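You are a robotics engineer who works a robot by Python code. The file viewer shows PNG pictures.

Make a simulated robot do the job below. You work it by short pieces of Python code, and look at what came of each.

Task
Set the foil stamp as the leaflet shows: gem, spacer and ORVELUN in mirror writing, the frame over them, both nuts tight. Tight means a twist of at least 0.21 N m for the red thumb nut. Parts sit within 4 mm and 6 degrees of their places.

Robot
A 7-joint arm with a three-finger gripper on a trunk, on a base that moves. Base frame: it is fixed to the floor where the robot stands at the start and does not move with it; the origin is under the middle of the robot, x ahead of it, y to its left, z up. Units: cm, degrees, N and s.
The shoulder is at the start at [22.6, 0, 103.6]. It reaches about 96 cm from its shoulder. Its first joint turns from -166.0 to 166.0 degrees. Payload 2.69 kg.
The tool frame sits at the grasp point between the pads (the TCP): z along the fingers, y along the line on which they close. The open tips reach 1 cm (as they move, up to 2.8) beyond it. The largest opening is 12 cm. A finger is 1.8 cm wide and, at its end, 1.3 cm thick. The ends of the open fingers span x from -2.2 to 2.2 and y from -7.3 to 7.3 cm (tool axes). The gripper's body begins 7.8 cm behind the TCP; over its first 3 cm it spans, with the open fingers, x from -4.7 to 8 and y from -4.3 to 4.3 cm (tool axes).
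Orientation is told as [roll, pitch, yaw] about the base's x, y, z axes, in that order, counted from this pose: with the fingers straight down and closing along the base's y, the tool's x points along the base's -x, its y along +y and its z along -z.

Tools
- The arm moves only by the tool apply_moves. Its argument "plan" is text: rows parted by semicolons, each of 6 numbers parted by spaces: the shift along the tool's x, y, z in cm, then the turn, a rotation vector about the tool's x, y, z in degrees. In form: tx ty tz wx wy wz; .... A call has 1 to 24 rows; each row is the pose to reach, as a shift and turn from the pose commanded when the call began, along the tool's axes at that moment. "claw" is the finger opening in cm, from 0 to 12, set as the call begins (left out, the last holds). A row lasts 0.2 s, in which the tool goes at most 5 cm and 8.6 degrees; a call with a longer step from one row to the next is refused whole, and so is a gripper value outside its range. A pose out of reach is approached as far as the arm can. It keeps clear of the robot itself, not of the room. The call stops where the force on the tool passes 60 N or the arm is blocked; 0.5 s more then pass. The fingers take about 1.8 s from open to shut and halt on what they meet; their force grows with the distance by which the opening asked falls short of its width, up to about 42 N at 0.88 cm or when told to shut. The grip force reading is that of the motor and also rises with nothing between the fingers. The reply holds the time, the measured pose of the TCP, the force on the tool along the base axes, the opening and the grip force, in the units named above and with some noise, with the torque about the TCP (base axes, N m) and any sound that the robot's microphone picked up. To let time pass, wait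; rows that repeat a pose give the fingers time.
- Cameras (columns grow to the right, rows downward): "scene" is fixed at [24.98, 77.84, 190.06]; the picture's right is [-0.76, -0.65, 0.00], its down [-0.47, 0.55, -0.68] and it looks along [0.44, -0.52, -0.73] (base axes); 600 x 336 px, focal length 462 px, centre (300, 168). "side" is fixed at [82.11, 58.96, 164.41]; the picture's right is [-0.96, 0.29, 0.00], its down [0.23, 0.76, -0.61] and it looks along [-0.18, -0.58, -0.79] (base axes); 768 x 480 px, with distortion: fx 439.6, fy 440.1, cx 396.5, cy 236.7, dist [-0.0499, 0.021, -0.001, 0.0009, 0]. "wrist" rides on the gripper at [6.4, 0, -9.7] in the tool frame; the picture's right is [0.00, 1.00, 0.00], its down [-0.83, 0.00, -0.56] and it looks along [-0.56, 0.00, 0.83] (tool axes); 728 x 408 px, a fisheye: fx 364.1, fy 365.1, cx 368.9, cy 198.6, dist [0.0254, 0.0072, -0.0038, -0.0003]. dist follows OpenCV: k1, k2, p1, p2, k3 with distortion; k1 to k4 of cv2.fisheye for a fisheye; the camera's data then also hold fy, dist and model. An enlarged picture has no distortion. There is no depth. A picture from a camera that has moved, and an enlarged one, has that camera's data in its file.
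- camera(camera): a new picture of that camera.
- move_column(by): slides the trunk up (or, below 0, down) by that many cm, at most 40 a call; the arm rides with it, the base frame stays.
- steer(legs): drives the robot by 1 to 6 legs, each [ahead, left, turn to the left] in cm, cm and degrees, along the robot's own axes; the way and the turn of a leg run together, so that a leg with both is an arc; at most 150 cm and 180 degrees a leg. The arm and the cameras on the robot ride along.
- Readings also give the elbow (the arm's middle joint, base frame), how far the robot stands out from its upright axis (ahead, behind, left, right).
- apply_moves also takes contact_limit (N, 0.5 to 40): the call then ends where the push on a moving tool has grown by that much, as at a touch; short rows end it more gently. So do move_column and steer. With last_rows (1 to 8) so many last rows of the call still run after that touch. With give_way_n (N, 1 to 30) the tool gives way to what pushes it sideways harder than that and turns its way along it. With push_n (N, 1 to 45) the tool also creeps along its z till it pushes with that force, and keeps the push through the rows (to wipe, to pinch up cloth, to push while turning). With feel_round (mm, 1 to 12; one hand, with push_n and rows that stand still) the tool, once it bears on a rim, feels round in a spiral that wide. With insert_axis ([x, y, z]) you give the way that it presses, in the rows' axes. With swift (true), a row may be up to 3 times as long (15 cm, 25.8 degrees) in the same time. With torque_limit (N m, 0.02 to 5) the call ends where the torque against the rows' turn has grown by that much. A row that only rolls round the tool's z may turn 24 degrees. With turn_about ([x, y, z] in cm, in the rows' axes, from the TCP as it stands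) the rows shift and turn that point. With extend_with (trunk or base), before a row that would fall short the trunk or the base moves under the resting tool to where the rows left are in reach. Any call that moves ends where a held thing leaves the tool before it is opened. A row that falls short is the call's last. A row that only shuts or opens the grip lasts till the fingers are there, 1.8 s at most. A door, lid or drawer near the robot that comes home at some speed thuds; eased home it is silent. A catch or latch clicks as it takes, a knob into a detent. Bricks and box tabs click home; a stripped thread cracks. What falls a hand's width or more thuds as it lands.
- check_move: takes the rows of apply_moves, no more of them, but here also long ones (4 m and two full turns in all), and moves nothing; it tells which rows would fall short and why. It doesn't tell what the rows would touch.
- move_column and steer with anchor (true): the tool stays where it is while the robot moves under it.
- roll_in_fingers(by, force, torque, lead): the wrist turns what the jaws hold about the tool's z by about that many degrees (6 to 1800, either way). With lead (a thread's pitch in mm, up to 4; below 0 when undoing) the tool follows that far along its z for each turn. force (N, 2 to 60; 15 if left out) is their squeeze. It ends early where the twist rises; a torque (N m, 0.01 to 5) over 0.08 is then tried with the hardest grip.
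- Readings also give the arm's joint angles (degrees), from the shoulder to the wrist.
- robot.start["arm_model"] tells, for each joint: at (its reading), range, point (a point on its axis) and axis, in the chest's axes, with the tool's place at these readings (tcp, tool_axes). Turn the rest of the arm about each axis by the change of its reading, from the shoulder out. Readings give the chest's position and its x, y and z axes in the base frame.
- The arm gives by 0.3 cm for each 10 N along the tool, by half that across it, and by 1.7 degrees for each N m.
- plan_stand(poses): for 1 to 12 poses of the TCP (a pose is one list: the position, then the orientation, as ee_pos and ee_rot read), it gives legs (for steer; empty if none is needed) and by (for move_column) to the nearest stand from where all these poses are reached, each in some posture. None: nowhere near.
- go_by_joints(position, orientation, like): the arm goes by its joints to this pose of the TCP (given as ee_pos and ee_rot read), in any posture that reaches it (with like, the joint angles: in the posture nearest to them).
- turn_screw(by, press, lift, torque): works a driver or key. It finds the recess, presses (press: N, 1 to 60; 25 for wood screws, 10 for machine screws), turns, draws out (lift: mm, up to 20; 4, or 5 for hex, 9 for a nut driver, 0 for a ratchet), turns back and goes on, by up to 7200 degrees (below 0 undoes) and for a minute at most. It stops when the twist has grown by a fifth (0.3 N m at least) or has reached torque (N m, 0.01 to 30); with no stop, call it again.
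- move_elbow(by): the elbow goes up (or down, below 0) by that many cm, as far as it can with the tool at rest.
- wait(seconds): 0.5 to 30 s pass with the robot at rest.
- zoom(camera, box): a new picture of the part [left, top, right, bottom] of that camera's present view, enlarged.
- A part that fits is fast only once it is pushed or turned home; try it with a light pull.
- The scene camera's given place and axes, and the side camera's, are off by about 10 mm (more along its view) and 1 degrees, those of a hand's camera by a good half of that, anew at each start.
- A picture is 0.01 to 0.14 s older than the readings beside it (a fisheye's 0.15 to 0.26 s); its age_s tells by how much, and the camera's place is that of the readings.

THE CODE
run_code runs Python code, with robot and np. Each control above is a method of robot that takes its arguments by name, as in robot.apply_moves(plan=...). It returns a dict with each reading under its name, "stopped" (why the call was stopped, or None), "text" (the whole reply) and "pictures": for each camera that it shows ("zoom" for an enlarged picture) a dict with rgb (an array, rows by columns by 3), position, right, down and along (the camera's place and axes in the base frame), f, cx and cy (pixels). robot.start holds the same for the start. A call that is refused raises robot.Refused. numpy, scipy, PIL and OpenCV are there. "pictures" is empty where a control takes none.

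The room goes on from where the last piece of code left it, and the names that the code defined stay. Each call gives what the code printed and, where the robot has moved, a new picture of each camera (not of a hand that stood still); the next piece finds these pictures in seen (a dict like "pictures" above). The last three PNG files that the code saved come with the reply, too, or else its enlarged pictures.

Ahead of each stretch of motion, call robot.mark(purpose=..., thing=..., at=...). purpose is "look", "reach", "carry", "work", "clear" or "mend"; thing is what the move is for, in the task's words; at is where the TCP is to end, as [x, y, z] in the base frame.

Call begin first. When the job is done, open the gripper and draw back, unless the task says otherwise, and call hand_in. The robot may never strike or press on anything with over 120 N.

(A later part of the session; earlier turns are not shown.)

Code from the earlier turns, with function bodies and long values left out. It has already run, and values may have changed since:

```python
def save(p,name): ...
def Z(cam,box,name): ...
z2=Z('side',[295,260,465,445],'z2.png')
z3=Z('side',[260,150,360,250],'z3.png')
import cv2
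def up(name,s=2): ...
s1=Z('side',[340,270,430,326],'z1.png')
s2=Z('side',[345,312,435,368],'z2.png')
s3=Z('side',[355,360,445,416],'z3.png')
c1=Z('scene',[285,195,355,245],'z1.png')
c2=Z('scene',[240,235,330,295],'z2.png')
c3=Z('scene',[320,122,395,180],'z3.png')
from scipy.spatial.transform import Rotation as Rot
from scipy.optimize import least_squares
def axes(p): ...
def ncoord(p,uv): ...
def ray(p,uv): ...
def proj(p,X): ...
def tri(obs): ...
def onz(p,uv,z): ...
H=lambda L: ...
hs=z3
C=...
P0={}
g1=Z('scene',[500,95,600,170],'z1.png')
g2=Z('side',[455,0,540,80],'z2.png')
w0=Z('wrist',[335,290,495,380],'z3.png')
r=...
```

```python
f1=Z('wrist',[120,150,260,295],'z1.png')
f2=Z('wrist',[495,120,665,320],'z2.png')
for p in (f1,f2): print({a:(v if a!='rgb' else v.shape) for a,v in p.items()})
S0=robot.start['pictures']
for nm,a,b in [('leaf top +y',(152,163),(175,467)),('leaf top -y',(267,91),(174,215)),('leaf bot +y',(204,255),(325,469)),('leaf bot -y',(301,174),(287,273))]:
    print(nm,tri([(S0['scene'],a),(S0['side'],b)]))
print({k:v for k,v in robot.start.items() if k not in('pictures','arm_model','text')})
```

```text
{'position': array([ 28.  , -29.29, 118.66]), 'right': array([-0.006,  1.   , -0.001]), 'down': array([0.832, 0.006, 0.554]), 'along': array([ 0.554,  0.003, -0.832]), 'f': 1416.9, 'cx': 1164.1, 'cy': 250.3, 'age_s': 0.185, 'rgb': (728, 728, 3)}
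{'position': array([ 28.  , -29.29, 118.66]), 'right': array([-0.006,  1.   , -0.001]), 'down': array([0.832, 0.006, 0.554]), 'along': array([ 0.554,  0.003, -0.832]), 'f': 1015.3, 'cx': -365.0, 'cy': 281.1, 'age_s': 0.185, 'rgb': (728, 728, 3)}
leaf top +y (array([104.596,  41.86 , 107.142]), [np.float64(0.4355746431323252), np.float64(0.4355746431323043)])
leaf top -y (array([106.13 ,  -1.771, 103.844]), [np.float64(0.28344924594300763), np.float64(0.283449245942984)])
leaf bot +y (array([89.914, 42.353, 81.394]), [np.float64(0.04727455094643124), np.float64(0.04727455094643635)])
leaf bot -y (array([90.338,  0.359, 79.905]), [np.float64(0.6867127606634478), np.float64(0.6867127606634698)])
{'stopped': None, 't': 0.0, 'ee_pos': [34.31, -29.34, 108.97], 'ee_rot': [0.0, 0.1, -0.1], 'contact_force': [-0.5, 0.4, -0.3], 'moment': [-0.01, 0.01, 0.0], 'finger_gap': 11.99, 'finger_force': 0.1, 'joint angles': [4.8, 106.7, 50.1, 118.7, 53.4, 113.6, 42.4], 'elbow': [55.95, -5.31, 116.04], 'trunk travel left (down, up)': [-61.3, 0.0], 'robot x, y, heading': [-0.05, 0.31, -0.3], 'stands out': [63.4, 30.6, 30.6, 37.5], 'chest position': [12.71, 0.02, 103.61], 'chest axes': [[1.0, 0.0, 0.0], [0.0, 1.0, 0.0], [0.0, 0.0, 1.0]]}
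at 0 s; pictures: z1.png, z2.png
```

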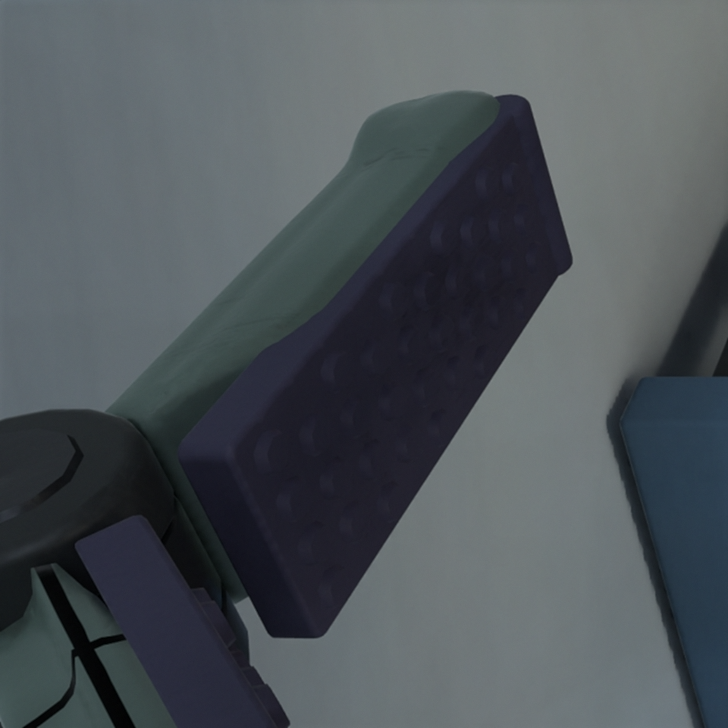

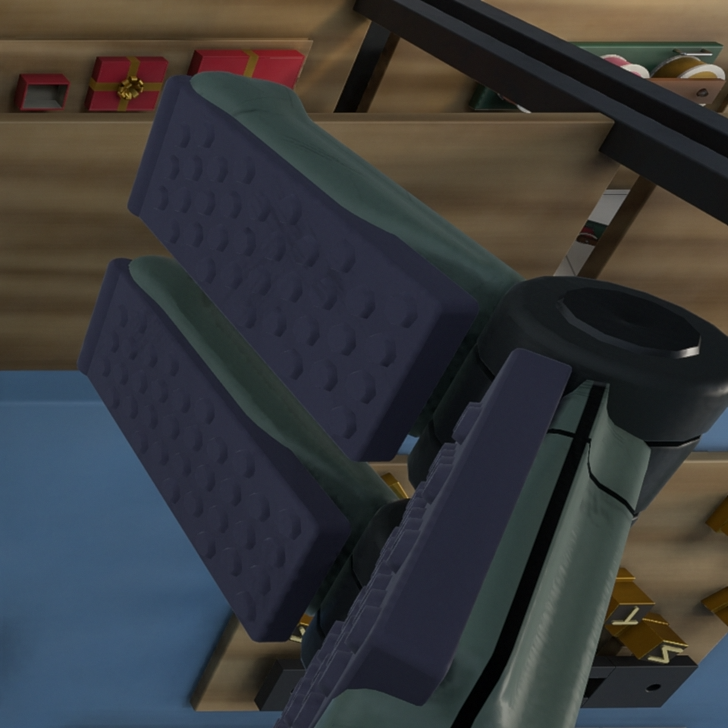

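```python
RD=np.diag([-1.,1,-1])
def Rtool(rpy): return Rot.from_euler('xyz',rpy,degrees=True).as_matrix()@RD
def rpy_of(R): return Rot.from_matrix(R@RD).as_euler('xyz',degrees=True)
def corr(p,d):
    q=dict(p); A=axes(p); A2=A@Rot.from_rotvec(np.radians(d[3:6])).as_matrix()
    q['position']=np.array(p['position'])+A@d[:3]; q['right'],q['down'],q['along']=A2.T; return q
T0=np.array(robot.start['ee_pos']);R0=Rtool(robot.start['ee_rot'])
print('mount',R0.T@(S0['wrist']['position']-T0)); print(R0.T@axes(S0['wrist']))
# pad corners as seen from the wrist, on planes y=+-6
for p,uvs,y in [(f1,[(527,100),(573,265),(232,450),(322,636)],-6),(f2,[(170,77),(128,210),(110,262),(78,368),(435,295),(345,460),(318,517),(253,640)],6)]:
    for uv in uvs:
        o,d=ray(p,uv);o=R0.T@(o-T0);d=R0.T@d; print(y,o+d*(y-o[1])/d[1])
W0={'hplate':H([(98,778),(93,650),(1322,648),(1282,774)]),'hbase':[None,(34,287.5),(672.5,286.5),None],'hslot':H([(346,750),(348,679),(1061,677),(1044,749)]),'stud':H([(174,822),(1251,817)]),'studb':H([(177,716),(1224,713)])}
def solve0():
    keys=list(C.keys()); n=[len(P0[k]) for k in keys]
    grp={k:(0 if len(k)==1 else {'nut1':1,'nut2':1,'fh1':2,'fh2':2,'fc1':2,'fc2':2,'board':3,'hplate':4,'hslot':4,'studb':4,'hbase':5,'stud':6}[k]) for k in keys}
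    x0=np.r_[np.zeros(18),[83,82.3,82.4,80.9,82,81.3,84.4],np.concatenate([P0[k][:,:2].ravel() for k in keys])]
    tips=[T0+R0@np.array(v) for v in [(-1.3,7.25,0.9),(1.3,7.25,0.9)]]
    def un(x):
        i=25;P={}
        for k,m in zip(keys,n):
            P[k]=np.c_[x[i:i+2*m].reshape(-1,2),np.full(m,x[18+grp[k]])];i+=2*m
        return P
    def res(x):
        P=un(x);r=[x[0:3]/[1,1,1.5],x[3:6]/1,x[6:9]/[1,1,1.5],x[9:12]/1,x[12:15]/.4,x[15:18]/.5]
        for k in keys:
            pa,A,pb,B=C[k]; w=0.3 if 'stud' in k else 1
            r.append(w*(proj(corr(pa,x[0:6]),P[k])-A).ravel()); r.append(w*(proj(corr(pb,x[6:12]),P[k])-B).ravel()*1.5)
            if k in W0:
                for X,uv in zip(P[k],W0[k]):
                    if uv: r.append(w*(proj(corr(w0,x[12:18]),X)-uv).ravel())
        r.append((proj(corr(g2,x[0:6]),tips)-[(322,444),(383,433)]).ravel()/4)
        r.append((proj(corr(g1,x[6:12]),tips)-H([(474,574),(562,618)])).ravel()/3)
        return np.concatenate(r)
    s=least_squares(res,x0); return s,un(s.x)
s,P1=solve0(); print(s.cost,len(s.fun),s.x[:25])
cov=np.linalg.inv(s.jac.T@s.jac);print(np.sqrt(np.diag(cov))[:27])
CAL={'side':s.x[0:6],'scene':s.x[6:12],'wrist':s.x[12:18]}
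for k,X in P1.items(): print(k,X.mean(0),'sides',np.linalg.norm(X-np.roll(X,-1,0),axis=1),'ang',np.degrees(np.arctan2(*(np.roll(X,-1,0)-X)[:,1::-1].T)))
```

```text
mount [ 6.327  0.039 -9.679]
[[ 0.008 -0.831 -0.556]
 [ 1.     0.007  0.004]
 [ 0.001 -0.556  0.831]]
-6 [-0.046 -6.     2.351]
-6 [-1.969 -6.     2.374]
-6 [ 0.055 -6.    -2.723]
-6 [-1.746 -6.    -2.71 ]
6 [1.994 6.    0.948]
6 [0.303 6.    0.938]
6 [-0.459  6.     0.969]
6 [-2.11   6.     0.927]
6 [ 2.102  6.    -3.473]
6 [ 0.428  6.    -3.467]
6 [-0.212  6.    -3.502]
6 [-1.865  6.    -3.521]
58.22592393541953 330 [-0.335 -0.586  1.246  0.137  0.533 -0.19  -0.301 -0.225 -0.549  0.21   0.678 -1.423 -0.041  0.064 -0.298 -0.36   0.428  0.009 83.309 82.553 82.686 81.05
 82.795 81.963 85.112]
[0.594 0.417 0.825 0.154 0.29  0.306 0.633 0.423 1.016 0.188 0.261 0.26  0.332 0.283 0.262 0.274 0.293 0.257 0.301 0.308 0.315 0.318 0.311 0.313 0.308 0.368
 0.398]
R [75.431  8.68  83.309] sides [1.421 1.752 1.447 1.714] ang [ 162.481   72.726  -19.018 -108.09 ]
L [70.875  9.643 83.309] sides [1.734 1.246 1.749 1.228] ang [ 162.704   73.117  -17.885 -107.548]
V [66.469 10.116 83.309] sides [1.704 1.64  1.7   1.651] ang [ 130.944   40.702  -48.706 -139.148]
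O [75.575 17.382 83.309] sides [1.725 1.848 1.727 1.842] ang [ 160.681   71.023  -19.529 -109.035]
E [75.933 22.473 83.309] sides [1.345 1.73  1.359 1.719] ang [ 148.193   58.007  -32.278 -122.479]
S [65.784 20.872 83.309] sides [0.761 1.754 0.754 1.756] ang [168.721  80.434 -11.165 -99.323]
T [73.633 25.961 83.309] sides [1.706 1.895 1.721 1.931] ang [179.007  91.943   0.204 -88.536]
N [77.059 29.879 83.309] sides [1.696 1.753 1.719 1.773] ang [ 164.405   75.636  -14.934 -105.118]
U [75.275 34.298 83.309] sides [1.505 1.749 1.526 1.734] ang [ 150.13    58.712  -30.466 -122.008]
G [69.584 33.637 83.309] sides [1.712 2.22  1.714 2.229] ang [ 111.435   20.064  -68.246 -159.974]
F [67.657 29.783 83.309] sides [1.777 1.106 1.804 1.104] ang [-179.514   90.802    0.403  -90.608]
nut1 [69.625 14.882 82.553] sides [0.] ang [0.]
nut2 [69.385 22.367 82.553] sides [0.] ang [0.]
fh1 [81.702 11.096 82.686] sides [0.] ang [0.]
fh2 [81.367 32.37  82.686] sides [0.] ang [0.]
fc1 [81.708  9.537 82.686] sides [4.065 4.065] ang [-179.128    0.872]
fc2 [81.282 33.915 82.686] sides [4.024 4.024] ang [   1.294 -178.706]
board [64.655  6.674 81.05 ] sides [0.] ang [0.]
hplate [ 81.496 -20.441  82.795] sides [ 4.299 24.487  4.272 24.519] ang [-179.921   90.324    0.506  -89.615]
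hbase [ 81.506 -20.459  81.963] sides [ 6.767 25.418  6.75  25.438] ang [-179.567   90.324    0.604  -89.637]
hslot [ 81.493 -20.456  82.795] sides [ 2.386 14.293  2.477 14.318] ang [-179.909   90.476    0.683  -89.891]
stud [ 81.503 -20.459  85.112] sides [21.228 21.228] ang [ 90.377 -89.623]
studb [ 81.485 -20.448  82.795] sides [21.254 21.254] ang [ 90.37 -89.63]
at 0 s; pictures: none, as the robot has not moved
```

```python
AM=robot.start['arm_model']; CH=np.array([12.6,0,103.6])
def fk(q,full=False):
    R=np.eye(3);t=np.zeros(3);pts=[]
    for i in range(7):
        a=np.array(AM['axis'][i]);a=a/np.linalg.norm(a);p=np.array(AM['point'][i])
        pts.append(R@p+t+CH)
        Ri=Rot.from_rotvec(a*np.radians(q[i]-AM['at'][i])).as_matrix()
        t=t+R@(p-Ri@p);R=R@Ri
    T=R@np.array(AM['tcp'])+t+CH; Rt=R@np.array(AM['tool_axes']).T
    return (T,Rt,pts) if full else (T,Rt)
lo,hi=np.array(AM['range']).T
def ik(T,R,q0,w=1e-3):
    def r(q):
        t,Rt=fk(q); return np.r_[t-T,np.degrees(Rot.from_matrix(Rt@R.T).as_rotvec()),w*(q-q0)]
    s=least_squares(r,np.clip(q0,lo+.1,hi-.1),bounds=(lo,hi)); return s.x,np.abs(s.fun[:6]).max()
q=np.array(AM['at'])
for f in np.linspace(0,1,9)[1:]:
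    T=T0+(np.array([69.6,33.6,93])-T0)*f; q,e=ik(T,Rtool([0,0,21*f]),q); print(q.round(0),round(e,3),fk(q,True)[2][3])
for T,y in [([69.6,33.6,93],21),([81.5,-26,86],90),([81.5,-26,86],-90),([65.8,20.9,85],170),([81.5,-31,92],0)]:
    az=np.degrees(np.arctan2(T[1],T[0]-22.6))
    for j7 in (-100,100):
        qq,e=ik(np.array(T),Rtool([0,0,y]),np.array([-az,120,20,70,0,60,j7]),1e-3); print(T,y,qq.round(0),round(e,3),fk(qq,True)[2][3])
def rel(Tc,Rc,T,R): return np.r_[Rc.T@(np.array(T)-Tc),np.degrees(Rot.from_matrix(Rc.T@R).as_rotvec())]
def fmt(rows): return '; '.join(' '.join('%.4f'%v for v in r) for r in rows)
wp=[([69.6,33.6,93],21),([69.6,33.6,85],21),([69.6,33.6,92],21),([81.5,-26,92],90),([81.5,-26,86],90),([65.8,20.9,92],170)]
r=robot.check_move(plan=fmt([rel(T0,R0,T,Rtool([0,0,y])) for T,y in wp])); print(r)
```

```text
[-11. 102.  45. 128.  50. 115.  47.] 0.0 [ 57.181   4.398 113.246]
[-31.  98.  44. 133.  49. 115.  60.] 0.0 [ 54.013  16.233 111.212]
[-51.  95.  47. 134.  53. 115.  78.] 0.0 [ 46.959  26.105 109.377]
[-66.  93.  52. 131.  61. 115.  97.] 0.0 [ 39.563  31.675 107.739]
[-75.  91.  58. 124.  70. 115. 113.] 0.0 [ 34.746  33.969 106.212]
[-78.  89.  63. 113.  79. 115. 127.] 0.0 [ 32.91   34.651 104.722]
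[-78.  89.  67.  99.  87. 113. 140.] 0.0 [ 33.085  34.606 104.429]
[-75.  90.  71.  81.  93. 109. 153.] 0.0 [ 35.356  33.821 104.889]
[69.6, 33.6, 93] 21 [   6.  105.  -88.   81.  -75.   94. -125.] 0.0 [ 57.453  -0.315 113.264]
[69.6, 33.6, 93] 21 [-77. 113.  97.  81.  67.  87. 157.] 0.0 [ 33.479  31.755 117.072]
[81.5, -26, 86] 90 [ -8. 103. 100.  65.  74.  86.  35.] 0.0 [ 58.008   1.471 110.834]
[81.5, -26, 86] 90 [ -5. 111. 116.  65.  59.  78.  39.] 0.0 [ 56.815  -0.205 115.326]
[81.5, -26, 86] -90 [  -6.  110.  113.   65.   61.   79. -142.] 0.0 [ 57.036   0.149 114.663]
[81.5, -26, 86] -90 [-16.  97.  90. 104.  90.  89. 172.] 15.79 [ 57.883   6.607 108.034]
[65.8, 20.9, 85] 170 [-79. 111.  99. 108.  72.  76. -14.] 0.0 [ 32.4    32.428 116.274]
[65.8, 20.9, 85] 170 [ 28. 109. -97. 108. -74.  78.  87.] 0.0 [ 54.493 -12.884 114.784]
[81.5, -31, 92] 0 [  59.   96.  -80.   65.  -90.  101. -172.] 2.426 [ 44.003 -28.855 107.785]
[81.5, -31, 92] 0 [  2. 108. 103.  53.  68.  91. 127.] 0.0 [ 57.022  -4.427 113.785]
{'stopped': None, 'text': 'every row is in reach', 'every row is in reach': '', 'pictures': {}}
at 0 s; pictures: scene, wrist, side
```

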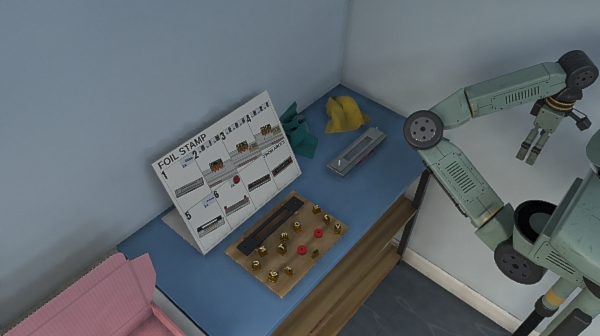

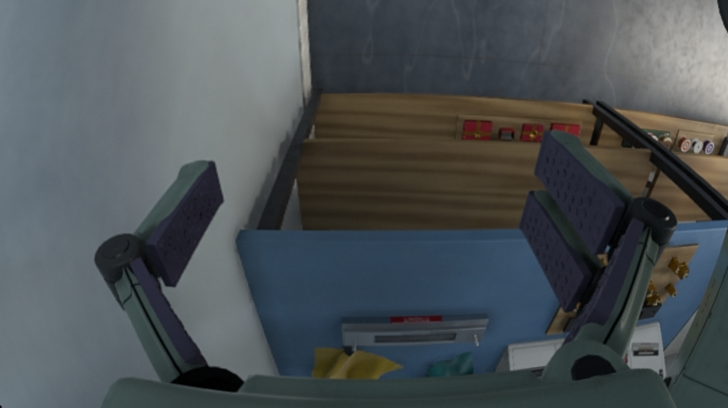

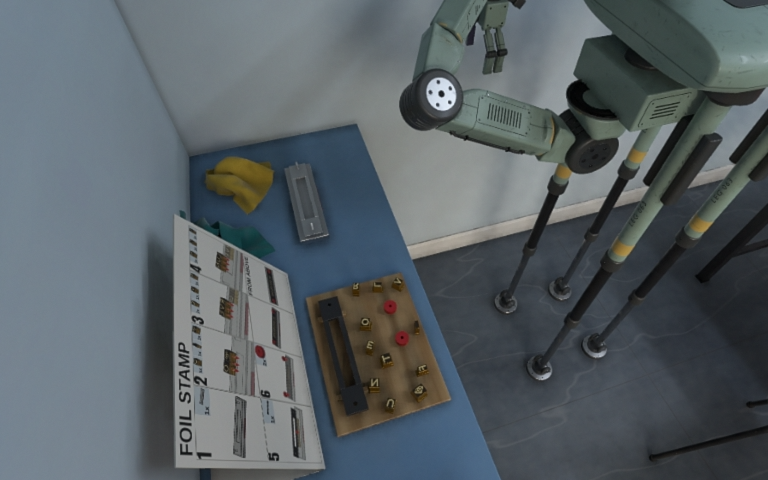

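```python
CMD={'T':np.array([34.29,-29.34,108.95]),'R':Rtool([0,0,0]),'yaw':0.0}
LOG=[]
def show(r):
    print('t',r['t'],'stop',r['stopped'],'pos',r['ee_pos'],'rot',r['ee_rot'],'F',r['contact_force'],'M',r['moment'],'gap',r['finger_gap'],'ff',r['finger_force'],'q',r['joint angles'],'chest',r['chest position'])
    ex=[k for k in r if k not in ('t','stopped','ee_pos','ee_rot','contact_force','moment','finger_gap','finger_force','joint angles','text','pictures','elbow','trunk travel left (down, up)','robot x, y, heading','stands out','chest position','chest axes')]
    for k in ex: print('   ',k,':',r[k])
    print('   cmd',CMD['T'],round(CMD['yaw'],2))
def run(poses,**kw):
    rows=[rel(CMD['T'],CMD['R'],T,Rtool([0,0,y])) for T,y in poses]
    # keep rotation vectors continuous past 180 degrees
    for r_,(T,y) in zip(rows,poses): r_[3:]=[0,0,-(y-CMD['yaw'])]
    r=robot.apply_moves(plan=fmt(rows),**kw)
    if r['stopped']: CMD['T']=np.array(r['ee_pos'],float)
    else: CMD['T']=np.array(poses[-1][0],float)
    CMD['yaw']=poses[-1][1]; CMD['R']=Rtool([0,0,CMD['yaw']])
    LOG.append((CMD['T'].copy(),CMD['yaw'],{k:v for k,v in r.items() if k!='pictures'}))
    show(r); return r
def sstep(u): u=np.clip(u,0,1); return u*u*(3-2*u)
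def path(ctrl,yaw,ya=0.,yb=1.,vmax=4.6,wmax=8.2,nmin=3):
    # B-spline through the control polygon, eased in and out
    from scipy.interpolate import BSpline
    P=np.array([CMD['T']]+[np.array(c,float) for c in ctrl]);k=min(2,len(P)-1)
    kn=np.r_[np.zeros(k),np.linspace(0,1,len(P)-k+1),np.ones(k)]
    X=BSpline(kn,P,k)(np.linspace(0,1,800)); s=np.r_[0,np.cumsum(np.linalg.norm(np.diff(X,axis=0),axis=1))]
    u=np.clip((s/max(s[-1],1e-9)-ya)/(yb-ya),0,1); Y=CMD['yaw']+(yaw-CMD['yaw'])*(0.6*u+0.4*sstep(u))
    c=np.r_[0,np.cumsum(np.maximum(np.diff(s)/vmax,np.abs(np.diff(Y))/wmax))]
    for n in range(nmin,80):
        w=np.minimum(1,np.minimum(np.arange(1,n+1)*0.36,np.arange(n,0,-1)*0.3))
        if w.sum()>=c[-1]: break
    cc=np.cumsum(w)/w.sum()*c[-1]
    return [(np.array([np.interp(v,c,X[:,i]) for i in range(3)]),float(np.interp(v,c,Y))) for v in cc]
robot.mark(purpose='reach',thing='gem',at=[69.6,33.6,85.1])
pp=path([[58,-8,103],[69.6,33.6,97],[69.6,33.6,90]],20.8)
print(len(pp)); print(robot.check_move(plan=fmt([rel(CMD['T'],CMD['R'],T,Rtool([0,0,y])) for T,y in pp]))['text'])
r=run(pp,claw=3.6)
```

```text
20
every row is in reach
t 4.7 stop None pos [69.66, 33.61, 89.98] rot [0.1, 0.0, 20.9] F [0.4, -0.4, -0.6] M [-0.02, 0.02, -0.04] gap 3.68 ff 0.0 q [-77.7, 98.6, 85.1, 83.2, 82.0, 95.7, 153.0] chest [12.71, 0.02, 103.6]
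    joints allow a turn about the tool's z of : [20.0, -320.0]
   cmd [69.6 33.6 90. ] 20.8
at 5 s; pictures: scene, wrist, side
```

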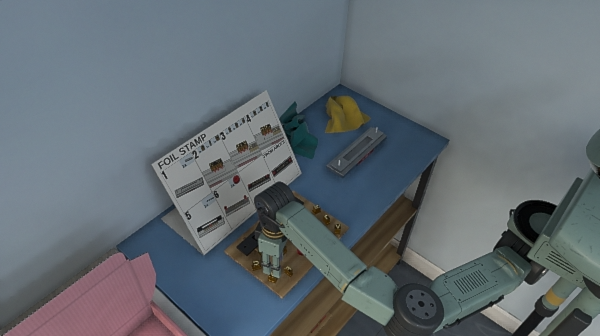

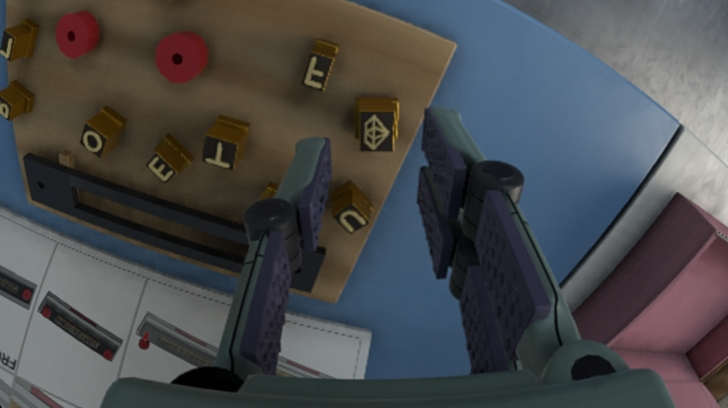

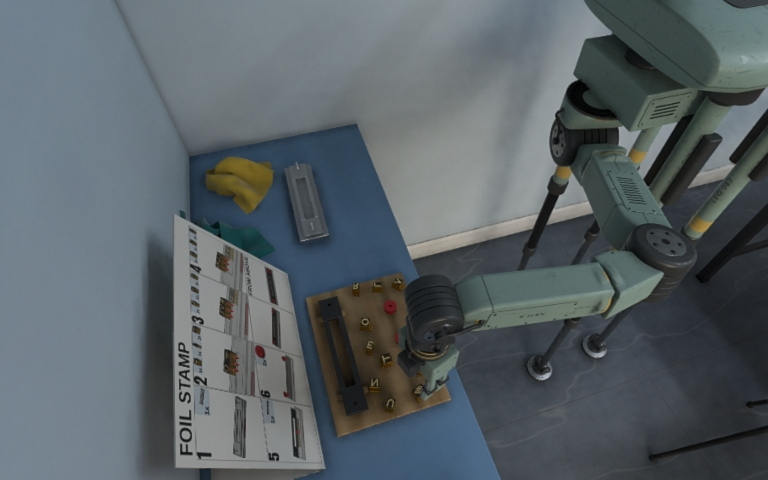

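```python
def ZW(box,name=None):
    p=robot.zoom(camera='wrist',box=[int(v) for v in box])['pictures']['zoom']; p['T']=CMD['T'].copy();p['yaw']=CMD['yaw'];p['idx']=len(LOG)
    if name: save(p,name)
    return p
a1=ZW([285,35,470,220],'z1.png')
a2=ZW([50,5,260,215],'z2.png')
a3=Z('side',[390,355,460,410],'z3.png')
for p in (a1,a2,seen['wrist'],r['pictures']['wrist']):
    print(p['f'],p['cx'],p['cy'],CMD['R'].T@(p['position']-CMD['T']),(CMD['R'].T@axes(p)).T.ravel())
print(r['text'])
```

```text
Traceback (most recent call last):
  File "code12", line 9, in <module>
    for p in (a1,a2,seen['wrist'],r['pictures']['wrist']):
                                  ~~~~~~~~~~~~~^^^^^^^^^
KeyError: 'wrist'
at 5 s; pictures: z1.png, z2.png, z3.png
```

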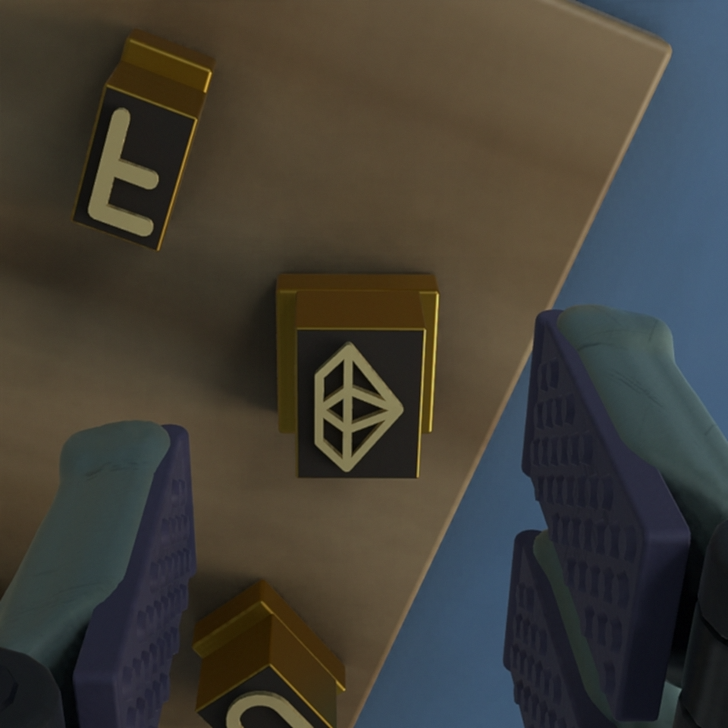

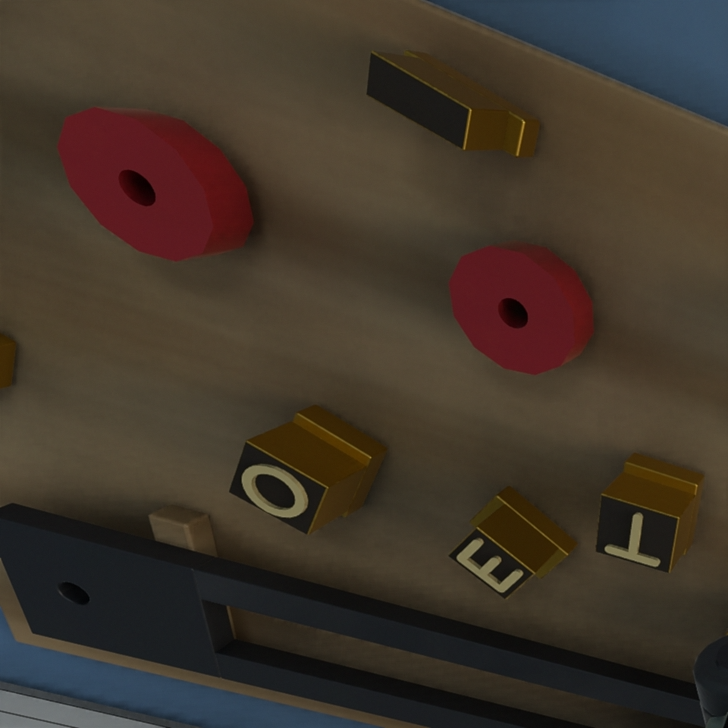

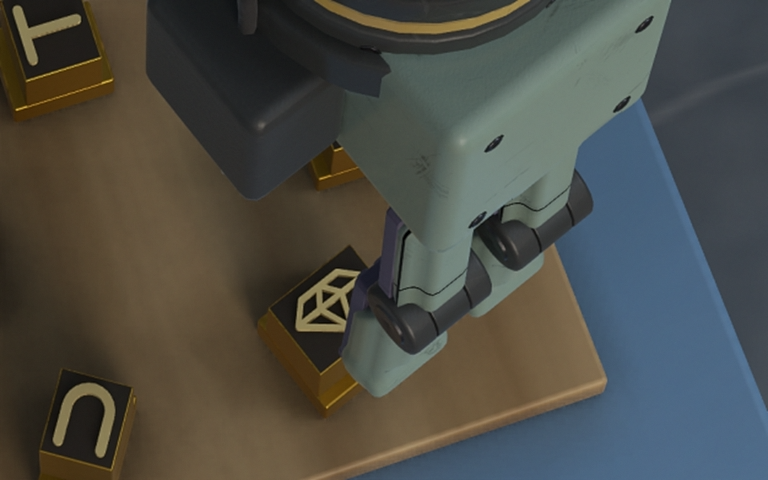

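```python
for p in (a1,a2,seen['wrist']):
    print(p['f'],p['cx'],p['cy'],CMD['R'].T@(p['position']-CMD['T']),(CMD['R'].T@axes(p)).T.ravel())
print(r['text'])
ang=np.arcsin(0.5555)
MA=np.array([[0,1,0],[-np.cos(ang),0,-np.sin(ang)],[-np.sin(ang),0,np.cos(ang)]]).T; MP=np.array([6.38,0,-9.7])
for p in (w0,f1,f2): p['T']=np.array([34.29,-29.34,108.95]);p['yaw']=0.;p['idx']=0
for p in (s1,s2,s3,z2,hs,g2,a3): p['cam']='side'
for p in (c1,c2,c3,g1): p['cam']='scene'
V={'side':CAL['side'].copy(),'scene':CAL['scene'].copy(),'mount':np.zeros(6),'D':np.array([1.74]),'ztop':np.array([83.3]),
   'hold':np.array([81.5,-20.45,0.37,82.8]),'hdim':np.array([4.3,24.5,2.43,14.3,6.76,25.43,0.83,21.25,2.3]),
   'frame':np.array([81.5,21.73,1.0,82.69]),'fdim':np.array([4.05,24.4,1.9,14.3]),'nut1':np.array([69.6,14.9]),'nut2':np.array([69.4,22.4]),'znut':np.array([82.55]),'tipz':np.array([1.0,2.7])}
UP={'G':-69.2,'S':80,'O':-19.3,'R':72.2,'V':-49,'E':57.8,'L':162.6,'U':59,'N':75,'T':0.5,'F':0.5}
WID={'G':2.22,'S':.76,'O':1.85,'R':1.43,'V':1.64,'E':1.35,'L':1.24,'U':1.51,'N':1.71,'T':1.91,'F':1.1}
for k in UP: V[k]=np.r_[P1[k].mean(0)[:2],UP[k],WID[k]]
def Rz(a): a=np.radians(a);return np.array([[np.cos(a),-np.sin(a),0],[np.sin(a),np.cos(a),0],[0,0,1]])
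def rv(v): return cv2.Rodrigues(np.radians(np.asarray(v,float)))[0]
def toolpose(p,V):
    d=V.get('dev%d'%p['idx'],np.zeros(6)); return p['T']+d[:3],rv(d[3:])@Rz(p['yaw'])@RD
def campose(p,V):
    if 'cam' in p:
        d=V[p['cam']]
        if 'A' not in p: p['A']=axes(p)
        return p['position']+p['A']@d[:3],p['A']@rv(d[3:])
    T,R=toolpose(p,V); return T+R@(MP+V['mount'][:3]),R@rv(V['mount'][3:])@MA
def pj(p,X,V):
    o,A=campose(p,V);c=(np.atleast_2d(X)-o)@A; return c[:,:2]/c[:,2:]*p['f']+[p['cx'],p['cy']]
def cp(p):
    q=dict(p);o,A=campose(p,V);q['position']=o;q['right'],q['down'],q['along']=A.T;return q
SG=np.array([[1,1],[1,-1],[-1,-1],[-1,1]])
def rect(x,y,th,a,b,z): return np.c_[SG*[a/2,b/2],np.zeros(4)]@Rz(th).T+[x,y,z]
def pts(k,V):
    if k in UP: return rect(*V[k][:3],V['D'][0],V[k][3],V['ztop'][0])
    h=V['hold'];d=V['hdim'];f=V['frame']
    if k=='hplate': return rect(*h[:3],d[0],d[1],h[3])
    if k=='hslot': return rect(*h[:3],d[2],d[3],h[3])
    if k=='hseam': return rect(*h[:3],d[0],d[3],h[3])
    if k=='hbase': return rect(*h[:3],d[4],d[5],h[3]-d[6])
    if k=='studb': return rect(*h[:3],0,d[7],h[3])[:2]
    if k=='stud': return rect(*h[:3],0,d[7],h[3]+d[8])[:2]
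    if k in('fh1','fh2','fh'): return rect(*f[:3],0,d[7],f[3])[:2]
    if k in('fc1','fc2','fc'): return rect(*f[:3],*V['fdim'][:2],f[3])
    if k=='fw': return rect(*f[:3],*V['fdim'][2:],f[3])
    if k in('nut1','nut2'): return np.r_[V[k],V['znut']][None]
OBS=[]
def add(p,k,uvs,sig=1.):
    uvs=np.array([u for u in uvs if u is not None],float); q=pj(p,pts(k,V),V)
    off=np.zeros(2)
    if len(uvs)==len(q): off=uvs.mean(0)-q.mean(0)
    ii=[int(np.argmin(np.linalg.norm(q+off-u,axis=1))) for u in uvs]
    OBS.append((p,k,lambda V,k=k,ii=ii:pts(k,V)[ii],uvs,sig))
def addtool(p,pose,fn,uvs,sig):
    def f(V):
        T,R=toolpose(pose,V); return np.array(fn(V))@R.T+T
    OBS.append((p,'tool',f,np.array(uvs,float),sig))
for k,(pa,A,pb,B) in C.items():
    if k=='board': continue
    sg=3 if 'stud' in k else 1
    add(pa,k,A,sg);add(pb,k,B,sg*.7)
for k in W0: add(w0,k,W0[k],3 if 'stud' in k else 1)
add(a1,'G',[(297,328),(425,329),(420,478),(298,477)],1.5); add(a1,'F',[(105,85),(198,119),(160,250),(73,221)],1.5)
add(a2,'S',[(371,51),(471,109),(465,149),(367,94)],2); add(a2,'O',[(246,441),(328,486),(309,533),(230,490)],1.5)
add(a2,'E',[(475,527),(534,574),(505,599),(449,556)],1.5); add(a2,'T',[(602,494),(680,517),(669,572),(597,550)],1.5)
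add(a2,'nut1',[(137,187)],2);add(a2,'nut2',[(513,313)],1.5);add(a2,'fh',[(73,593)],2)
addtool(g2,w0,lambda V:[(-1.3,7.25,V['tipz'][0]-.1),(1.3,7.25,V['tipz'][0]-.1)],[(322,444),(383,433)],4)
addtool(g1,w0,lambda V:[(-1.3,7.25,V['tipz'][0]-.1),(1.3,7.25,V['tipz'][0]-.1)],H([(474,574),(562,618)]),3)
addtool(f1,f1,lambda V:[(.9,-6,V['tipz'][0]),(-.9,-6,V['tipz'][0])],[(527,98),(574,267)],5)
addtool(f2,f2,lambda V:[(x,6,V['tipz'][0]) for x in(2.2,.4,-.4,-2.2)],[(170,75),(127,211),(110,260),(77,369)],4)
addtool(a1,a1,lambda V:[(.9,-1.82,V['tipz'][1]),(-.9,-1.82,V['tipz'][1])]+[(x,1.82,V['tipz'][1]) for x in(2.2,.4,-.4,-2.2)],[(188,427),(196,570),(537,312),(521,470),(515,533),(503,668)],4)
def prior(k,v):
    if k in('side','scene'): return v/[1,1,1.5,1,1,1]
    if k=='mount': return v/[.5,.5,.6,.6,.6,.6]
    if k.startswith('dev'): return v/[.04,.04,.04,.12,.12,.12]
    if k=='tipz': return (v-[1.0,2.7])/[.08,.3]
    if k=='fdim': return (v-[4.05,24.4,1.9,14.3])/2
    return np.zeros(0)
def bundle(keys=None,obs=None,verbose=True):
    obs=obs or OBS
    for o in obs:
        if 'idx' in o[0]: V.setdefault('dev%d'%o[0]['idx'],np.zeros(6))
    keys=keys or list(V); n=np.cumsum([0]+[len(V[k]) for k in keys])
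    def mk(x): W=dict(V); W.update({k:x[n[i]:n[i+1]] for i,k in enumerate(keys)}); return W
    def res(x):
        W=mk(x); return np.concatenate([prior(k,W[k]) for k in keys]+[((pj(p,f(W),W)-uv)/sg).ravel() for p,k,f,uv,sg in obs])
    s=least_squares(res,np.concatenate([V[k] for k in keys]),loss='soft_l1',f_scale=2,x_scale='jac',max_nfev=25); V.update(mk(s.x))
    sd=np.sqrt(np.diag(np.linalg.pinv(s.jac.T@s.jac)))
    print('cost',s.cost,len(s.fun))
    if verbose:
        for i,k in enumerate(keys): print(k,V[k],'+-',sd[n[i]:n[i+1]])
        for p,k,f,uv,sg in obs:
            e=pj(p,f(V),V)-uv
            if np.abs(e).max()>2.5*sg or k=='tool': print('  res',k,p.get('cam',p.get('idx')),e.ravel().round(1))
bundle()
```

```text
1314.1 328.6 646.6 [ 6.325 -0.176 -9.6  ] [ 0.004  1.    -0.001 -0.83   0.002 -0.557 -0.557  0.003  0.83 ]
719.4 949.3 629.8 [ 6.325 -0.176 -9.6  ] [ 0.004  1.    -0.001 -0.83   0.002 -0.557 -0.557  0.003  0.83 ]
364.1 368.9 198.6 [ 6.325 -0.176 -9.6  ] [ 0.004  1.    -0.001 -0.83   0.002 -0.557 -0.557  0.003  0.83 ]
t: 4.7
ee_pos: [69.66, 33.61, 89.98]
ee_rot: [0.1, 0.0, 20.9]
contact_force: [0.4, -0.4, -0.6]
moment: [-0.02, 0.02, -0.04]
finger_gap: 3.68
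finger_force: 0.0
joint angles: [-77.7, 98.6, 85.1, 83.2, 82.0, 95.7, 153.0]
elbow: [33.59, 34.27, 109.38]
joints allow a turn about the tool's z of: [20.0, -320.0]
trunk travel left (down, up): [-61.3, 0.0]
robot x, y, heading: [-0.05, 0.31, -0.3]
stands out: [74.6, 30.6, 41.2, 30.6]
chest position: [12.71, 0.02, 103.6]
chest axes: [[1.0, 0.0, 0.0], [0.0, 1.0, 0.0], [0.0, 0.0, 1.0]]
cost 86.45622164151692 422
side [-0.433 -0.249  0.201  0.195  0.343  0.141] +- [0.264 0.23  0.172 0.126 0.166 0.09 ]
scene [-1.483  0.145 -1.669  0.445  0.962 -1.295] +- [0.304 0.256 0.248 0.112 0.135 0.083]
mount [ 0.511 -0.364 -0.542 -0.192 -0.352 -0.21 ] +- [0.037 0.035 0.086 0.119 0.138 0.105]
D [1.757] +- [0.007]
ztop [82.971] +- [0.109]
hold [ 82.106 -21.009   0.184  82.424] +- [0.11  0.093 0.105 0.122]
hdim [ 4.347 24.945  2.47  14.568  6.858 25.875  0.837 21.592  2.357] +- [0.033 0.047 0.034 0.037 0.036 0.052 0.023 0.057 0.067]
frame [82.224 21.851  0.821 82.328] +- [0.081 0.061 0.119 0.127]
fdim [ 4.094 24.725  1.9   14.3  ] +- [0.036 0.059 2.    2.   ]
nut1 [70.174 14.983] +- [0.062 0.057]
nut2 [69.953 22.568] +- [0.059 0.051]
znut [82.196] +- [0.119]
tipz [1.004 2.805] +- [0.077 0.093]
G [ 70.184  33.995 -69.453   2.253] +- [0.056 0.05  0.316 0.017]
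S [66.303 21.08  80.365  0.762] +- [0.052 0.045 0.555 0.018]
O [ 76.199  17.497 -19.496   1.865] +- [0.068 0.049 0.422 0.018]
R [76.029  8.665 71.868  1.455] +- [0.073 0.054 0.582 0.023]
V [ 66.963  10.174 -49.354   1.666] +- [0.059 0.05  0.552 0.023]
E [76.578 22.645 57.975  1.365] +- [0.067 0.048 0.516 0.02 ]
L [ 71.42    9.669 162.322   1.253] +- [0.065 0.052 0.63  0.024]
U [75.942 34.641 58.881  1.537] +- [0.066 0.053 0.506 0.021]
N [77.737 30.153 74.643  1.734] +- [0.068 0.051 0.488 0.021]
T [74.257 26.202  0.559  1.939] +- [0.063 0.047 0.472 0.021]
F [68.222 30.109  0.908  1.15 ] +- [0.053 0.046 0.435 0.016]
dev0 [ 0.002  0.001  0.008  0.037 -0.013  0.084] +- [0.04  0.04  0.039 0.103 0.109 0.101]
dev1 [-0.004 -0.002 -0.008 -0.008 -0.011 -0.078] +- [0.04  0.04  0.039 0.106 0.108 0.102]
  res F side [ 1.2 -0.1 -1.1 -1.2 -0.4  0.8  3.4  1.2]
  res tool side [1.2 0.9 0.8 1.1]
  res tool scene [-1.1  0.1 -1.2 -0.1]
  res tool 0 [-1.1  1.  -1.6 -2.1]
  res tool 0 [ 0.1  1.5  1.  -2.   1.3  1.5  0.5 -1.4]
  res tool 1 [-0.6  1.   0.2  1.7 -0.8 -0.4  0.1  0.5  0.   1.3 -0.3 -3.5]
at 5 s; pictures: none, as the robot has not moved
```

```python
def onplane(p,uv,X0,n):
    o,d=ray(cp(p),uv); return o+d*((np.array(X0)-o)@n)/(d@n)
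g=V['G'];Rg=Rz(g[2]);n=Rg[:,1];X0=np.r_[g[:2],V['ztop']]-n*g[3]/2
for uv in [(297,328),(425,329),(276,290),(439,291),(277,274),(436,274)]:
    print(Rg.T@(onplane(a1,uv,X0,n)-X0))
pp=path([[g[0],g[1],88.5],[g[0],g[1],84.95]],g[2]+90,yb=0.6,vmax=2)
r=run(pp)
b1=ZW([285,70,470,255],'z1.png')
```

```text
[ 0.882 -0.    -0.017]
[-0.863 -0.    -0.005]
[ 1.215  0.    -1.554]
[-1.167 -0.    -1.55 ]
[ 1.221  0.    -2.271]
[-1.177  0.    -2.313]
t 6.1 stop None pos [70.13, 34.07, 84.78] rot [0.1, 0.0, 20.9] F [0.2, -0.5, 0.5] M [-0.01, 0.0, 0.01] gap 3.68 ff 0.0 q [-77.1, 94.9, 88.5, 82.7, 85.3, 92.0, 153.6] chest [12.71, 0.02, 103.6]
    joints allow a turn about the tool's z of : [10.0, -330.0]
   cmd [70.184 33.995 84.95 ] 20.55
at 6 s; pictures: scene, wrist, side, z1.png
```

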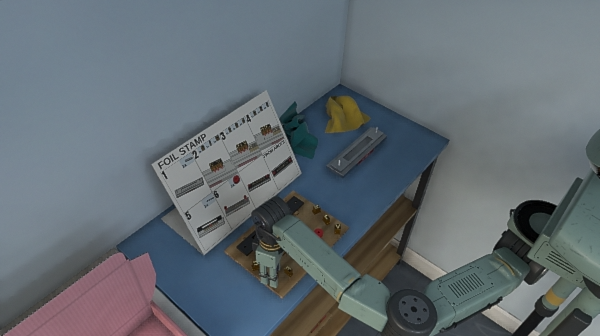

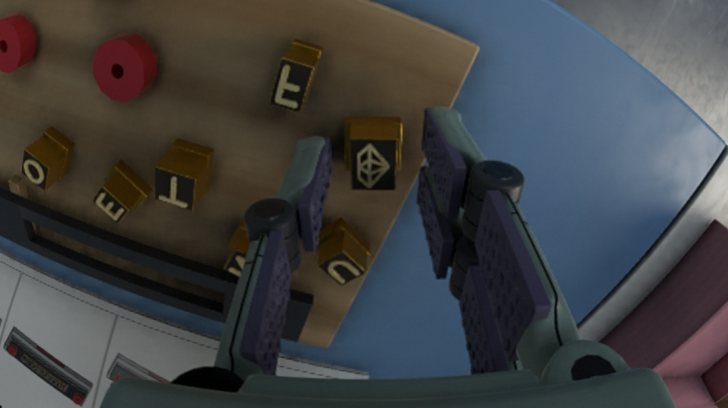

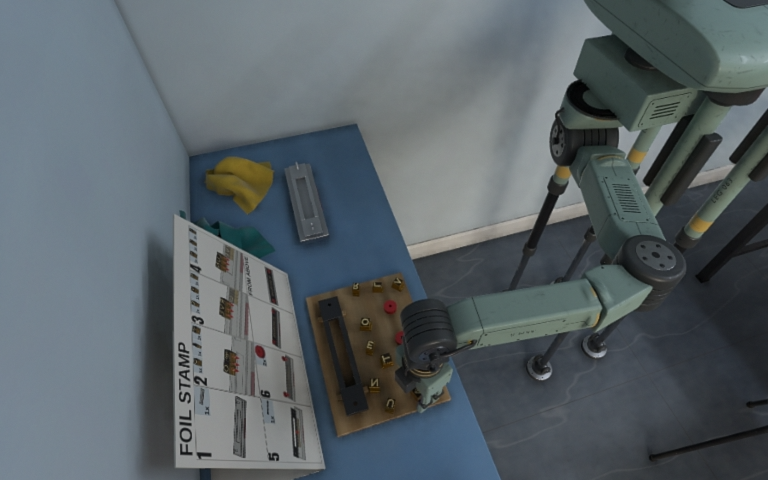

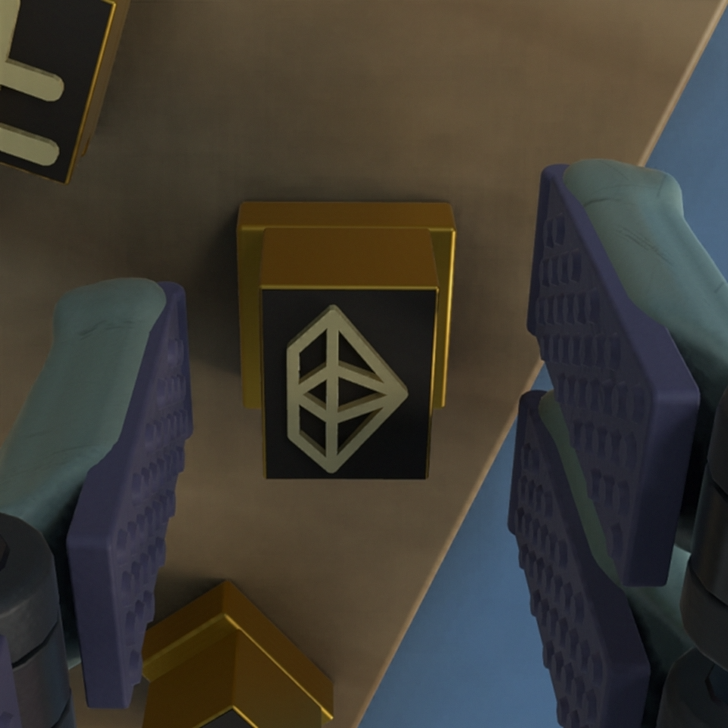

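```python
from scipy.ndimage import map_coordinates, gaussian_filter1d
b2=ZW([15,25,225,235],'z1.png')
b3=ZW([260,30,380,150],'z2.png')
b4=ZW([200,200,390,390],'z3.png')
print(CMD['R'].T@(b1['position']-CMD['T']),(CMD['R'].T@axes(b1)).T.ravel())
for T,y,r_ in LOG:
    t,R=fk(r_['joint angles']);print(T,y,r_['ee_pos'],r_['ee_rot'],t,rpy_of(R))
```

```text
[ 6.285  0.054 -9.54 ] [ 0.008  1.    -0.    -0.829  0.007 -0.559 -0.559  0.005  0.829]
[69.6 33.6 90. ] 20.8 [69.66, 33.61, 89.98] [0.1, 0.0, 20.9] [69.596 33.547 89.885] [-0.057 -0.118 20.723]
[70.184 33.995 84.95 ] 20.546816746718022 [70.13, 34.07, 84.78] [0.1, 0.0, 20.9] [70.226 34.052 84.834] [-0.07  -0.083 20.648]
at 6 s; pictures: z1.png, z2.png, z3.png
```

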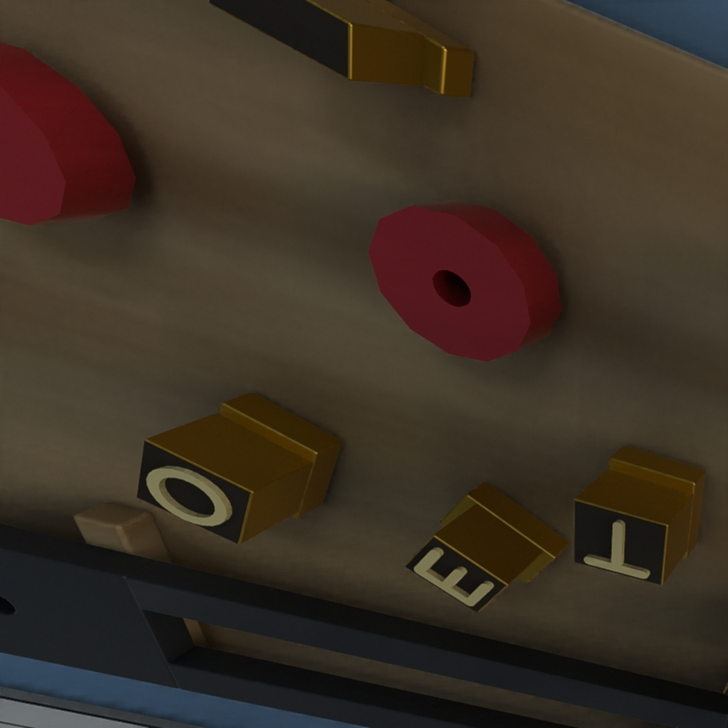

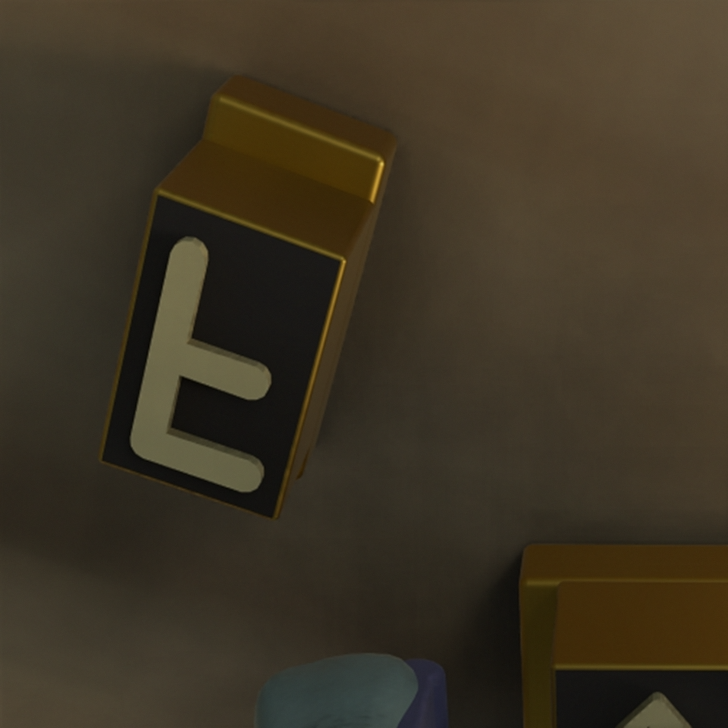

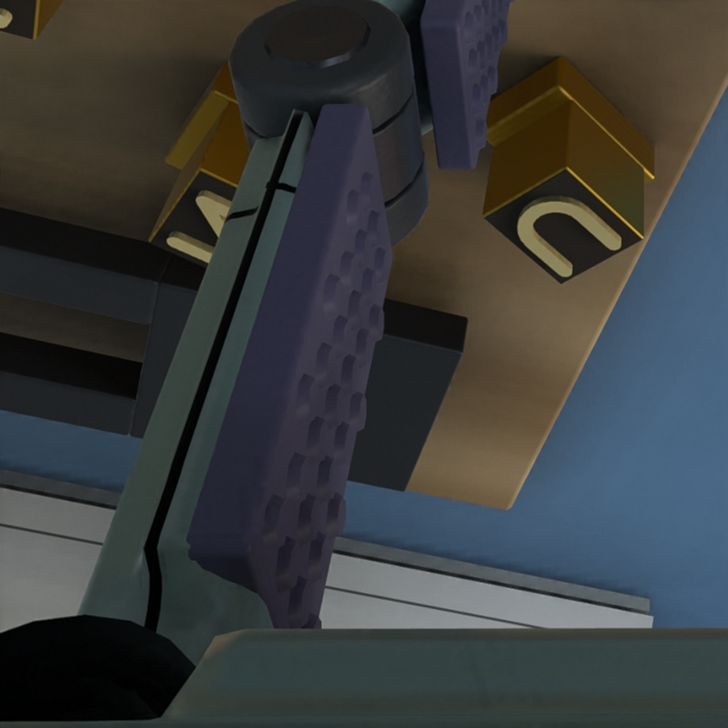

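```python
def devmean(idx):
    if idx==0: return np.zeros(6)
    T,y,r_=LOG[idx-1]; t,R=fk(r_['joint angles']); t=t+[0,0,r_['chest position'][2]-103.6]
    m=0.7*t+0.3*np.array(r_['ee_pos'])-T
    w=np.degrees(Rot.from_matrix(R@(Rz(y)@RD).T).as_rotvec())
    return np.r_[m,w]
DM={}
_prior=prior
def prior(k,v):
    if k.startswith('dev'):
        i=int(k[3:])
        if i not in DM: DM[i]=devmean(i)
        return (v-DM[i])/[.05,.05,.05,.1,.1,.12]
    return _prior(k,v)
add(b1,'G',[(261,288),(439,289),(429,479),(265,478)],1.5)
add(b3,'F',[(156,191),(346,260),(278,519),(100,461)],2.5)
add(b2,'O',[(145,439),(253,491),(241,543),(137,489)],1.5);add(b2,'E',[(435,537),(507,585),(477,612),(406,565)],1.5);add(b2,'T',[(575,499),(669,525),(662,584),(576,559)],1.5)
add(b2,'nut2',[(452,288)],1.5);add(b2,'S',[(351,24),(350,79),(209,2)],2)
add(b4,'U',[(566,167),(644,237),(562,283),(483,215)],1.5);add(b4,'fc',[(464,351),(405,490)],1.5)
bundle()
robot.mark(purpose='reach',thing='gem',at=list(CMD['T']))
r=run([(CMD['T'],CMD['yaw'])],claw=1.35)
b5=ZW([305,80,445,220],'z1.png')
```

```text
cost 102.42324885125217 488
side [-0.501 -0.125  0.324  0.244  0.38   0.131] +- [0.249 0.222 0.165 0.121 0.155 0.088]
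scene [-1.562  0.19  -1.562  0.433  1.008 -1.328] +- [0.29  0.245 0.236 0.105 0.129 0.08 ]
mount [ 0.507 -0.379 -0.554 -0.229 -0.319 -0.246] +- [0.033 0.029 0.086 0.092 0.11  0.095]
D [1.758] +- [0.006]
ztop [82.83] +- [0.105]
hold [ 82.083 -21.042   0.182  82.32 ] +- [0.102 0.09  0.102 0.118]
hdim [ 4.345 24.953  2.467 14.573  6.856 25.884  0.836 21.612  2.358] +- [0.033 0.046 0.034 0.037 0.035 0.051 0.023 0.056 0.067]
frame [82.226 21.786  0.853 82.143] +- [0.071 0.049 0.113 0.111]
fdim [ 4.115 24.751  1.9   14.3  ] +- [0.032 0.055 2.    2.   ]
nut1 [70.164 14.934] +- [0.056 0.053]
nut2 [69.944 22.52 ] +- [0.052 0.046]
znut [82.054] +- [0.113]
tipz [1.004 2.804] +- [0.077 0.093]
G [ 70.182  33.953 -69.45    2.25 ] +- [0.05  0.043 0.243 0.013]
S [66.294 21.031 80.255  0.761] +- [0.047 0.04  0.474 0.016]
O [ 76.188  17.45  -19.764   1.874] +- [0.06  0.045 0.375 0.015]
R [76.019  8.614 71.865  1.454] +- [0.065 0.051 0.581 0.023]
V [ 66.952  10.121 -49.348   1.667] +- [0.054 0.047 0.555 0.023]
E [76.574 22.595 57.881  1.362] +- [0.059 0.042 0.468 0.019]
L [ 71.41    9.617 162.323   1.254] +- [0.059 0.048 0.628 0.024]
U [75.935 34.593 58.734  1.546] +- [0.059 0.046 0.4   0.016]
N [77.731 30.109 74.638  1.734] +- [0.061 0.045 0.487 0.021]
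T [74.25  26.159  0.498  1.945] +- [0.055 0.041 0.413 0.018]
F [68.216 30.066  0.998  1.163] +- [0.047 0.04  0.311 0.011]
dev0 [-0.001 -0.006 -0.012 -0.014  0.044  0.026] +- [0.049 0.05  0.048 0.081 0.088 0.092]
dev1 [-0.015 -0.047 -0.143  0.014 -0.087 -0.131] +- [0.038 0.036 0.046 0.086 0.091 0.083]
dev2 [ 0.041  0.078 -0.056 -0.019 -0.2    0.139] +- [0.039 0.037 0.047 0.079 0.093 0.081]
  res F side [ 1.1 -0.2 -1.2 -1.4 -0.2  1.   3.6  1.6]
  res tool side [ 1.5 -0.2  1.2  0.1]
  res tool scene [-1.  -0.4 -1.1 -0.5]
  res tool 0 [-0.5  0.7 -1.3 -2.4]
  res tool 0 [-0.2  1.6  0.7 -2.   1.   1.4  0.3 -1.4]
  res tool 1 [-0.3  1.   0.4  1.7 -0.6 -0.2  0.2  0.6  0.1  1.3 -0.4 -3.5]
  res O 2 [-0.5 -0.8 -0.6 -0.3 -0.6 -0.5  0.7  6.4]
t 6.8 stop None pos [70.12, 34.08, 84.77] rot [0.1, -0.1, 20.9] F [-0.7, 0.5, -0.5] M [0.03, 0.02, 0.02] gap 1.81 ff 19.4 q [-77.2, 94.9, 88.5, 82.8, 85.3, 92.0, 153.6] chest [12.71, 0.02, 103.6]
    mean force : [0.3, -0.32, 0.05]
    joints allow a turn about the tool's z of : [10.0, -330.0]
   cmd [70.184 33.995 84.95 ] 20.55
at 7 s; pictures: scene, wrist, side, z1.png
```

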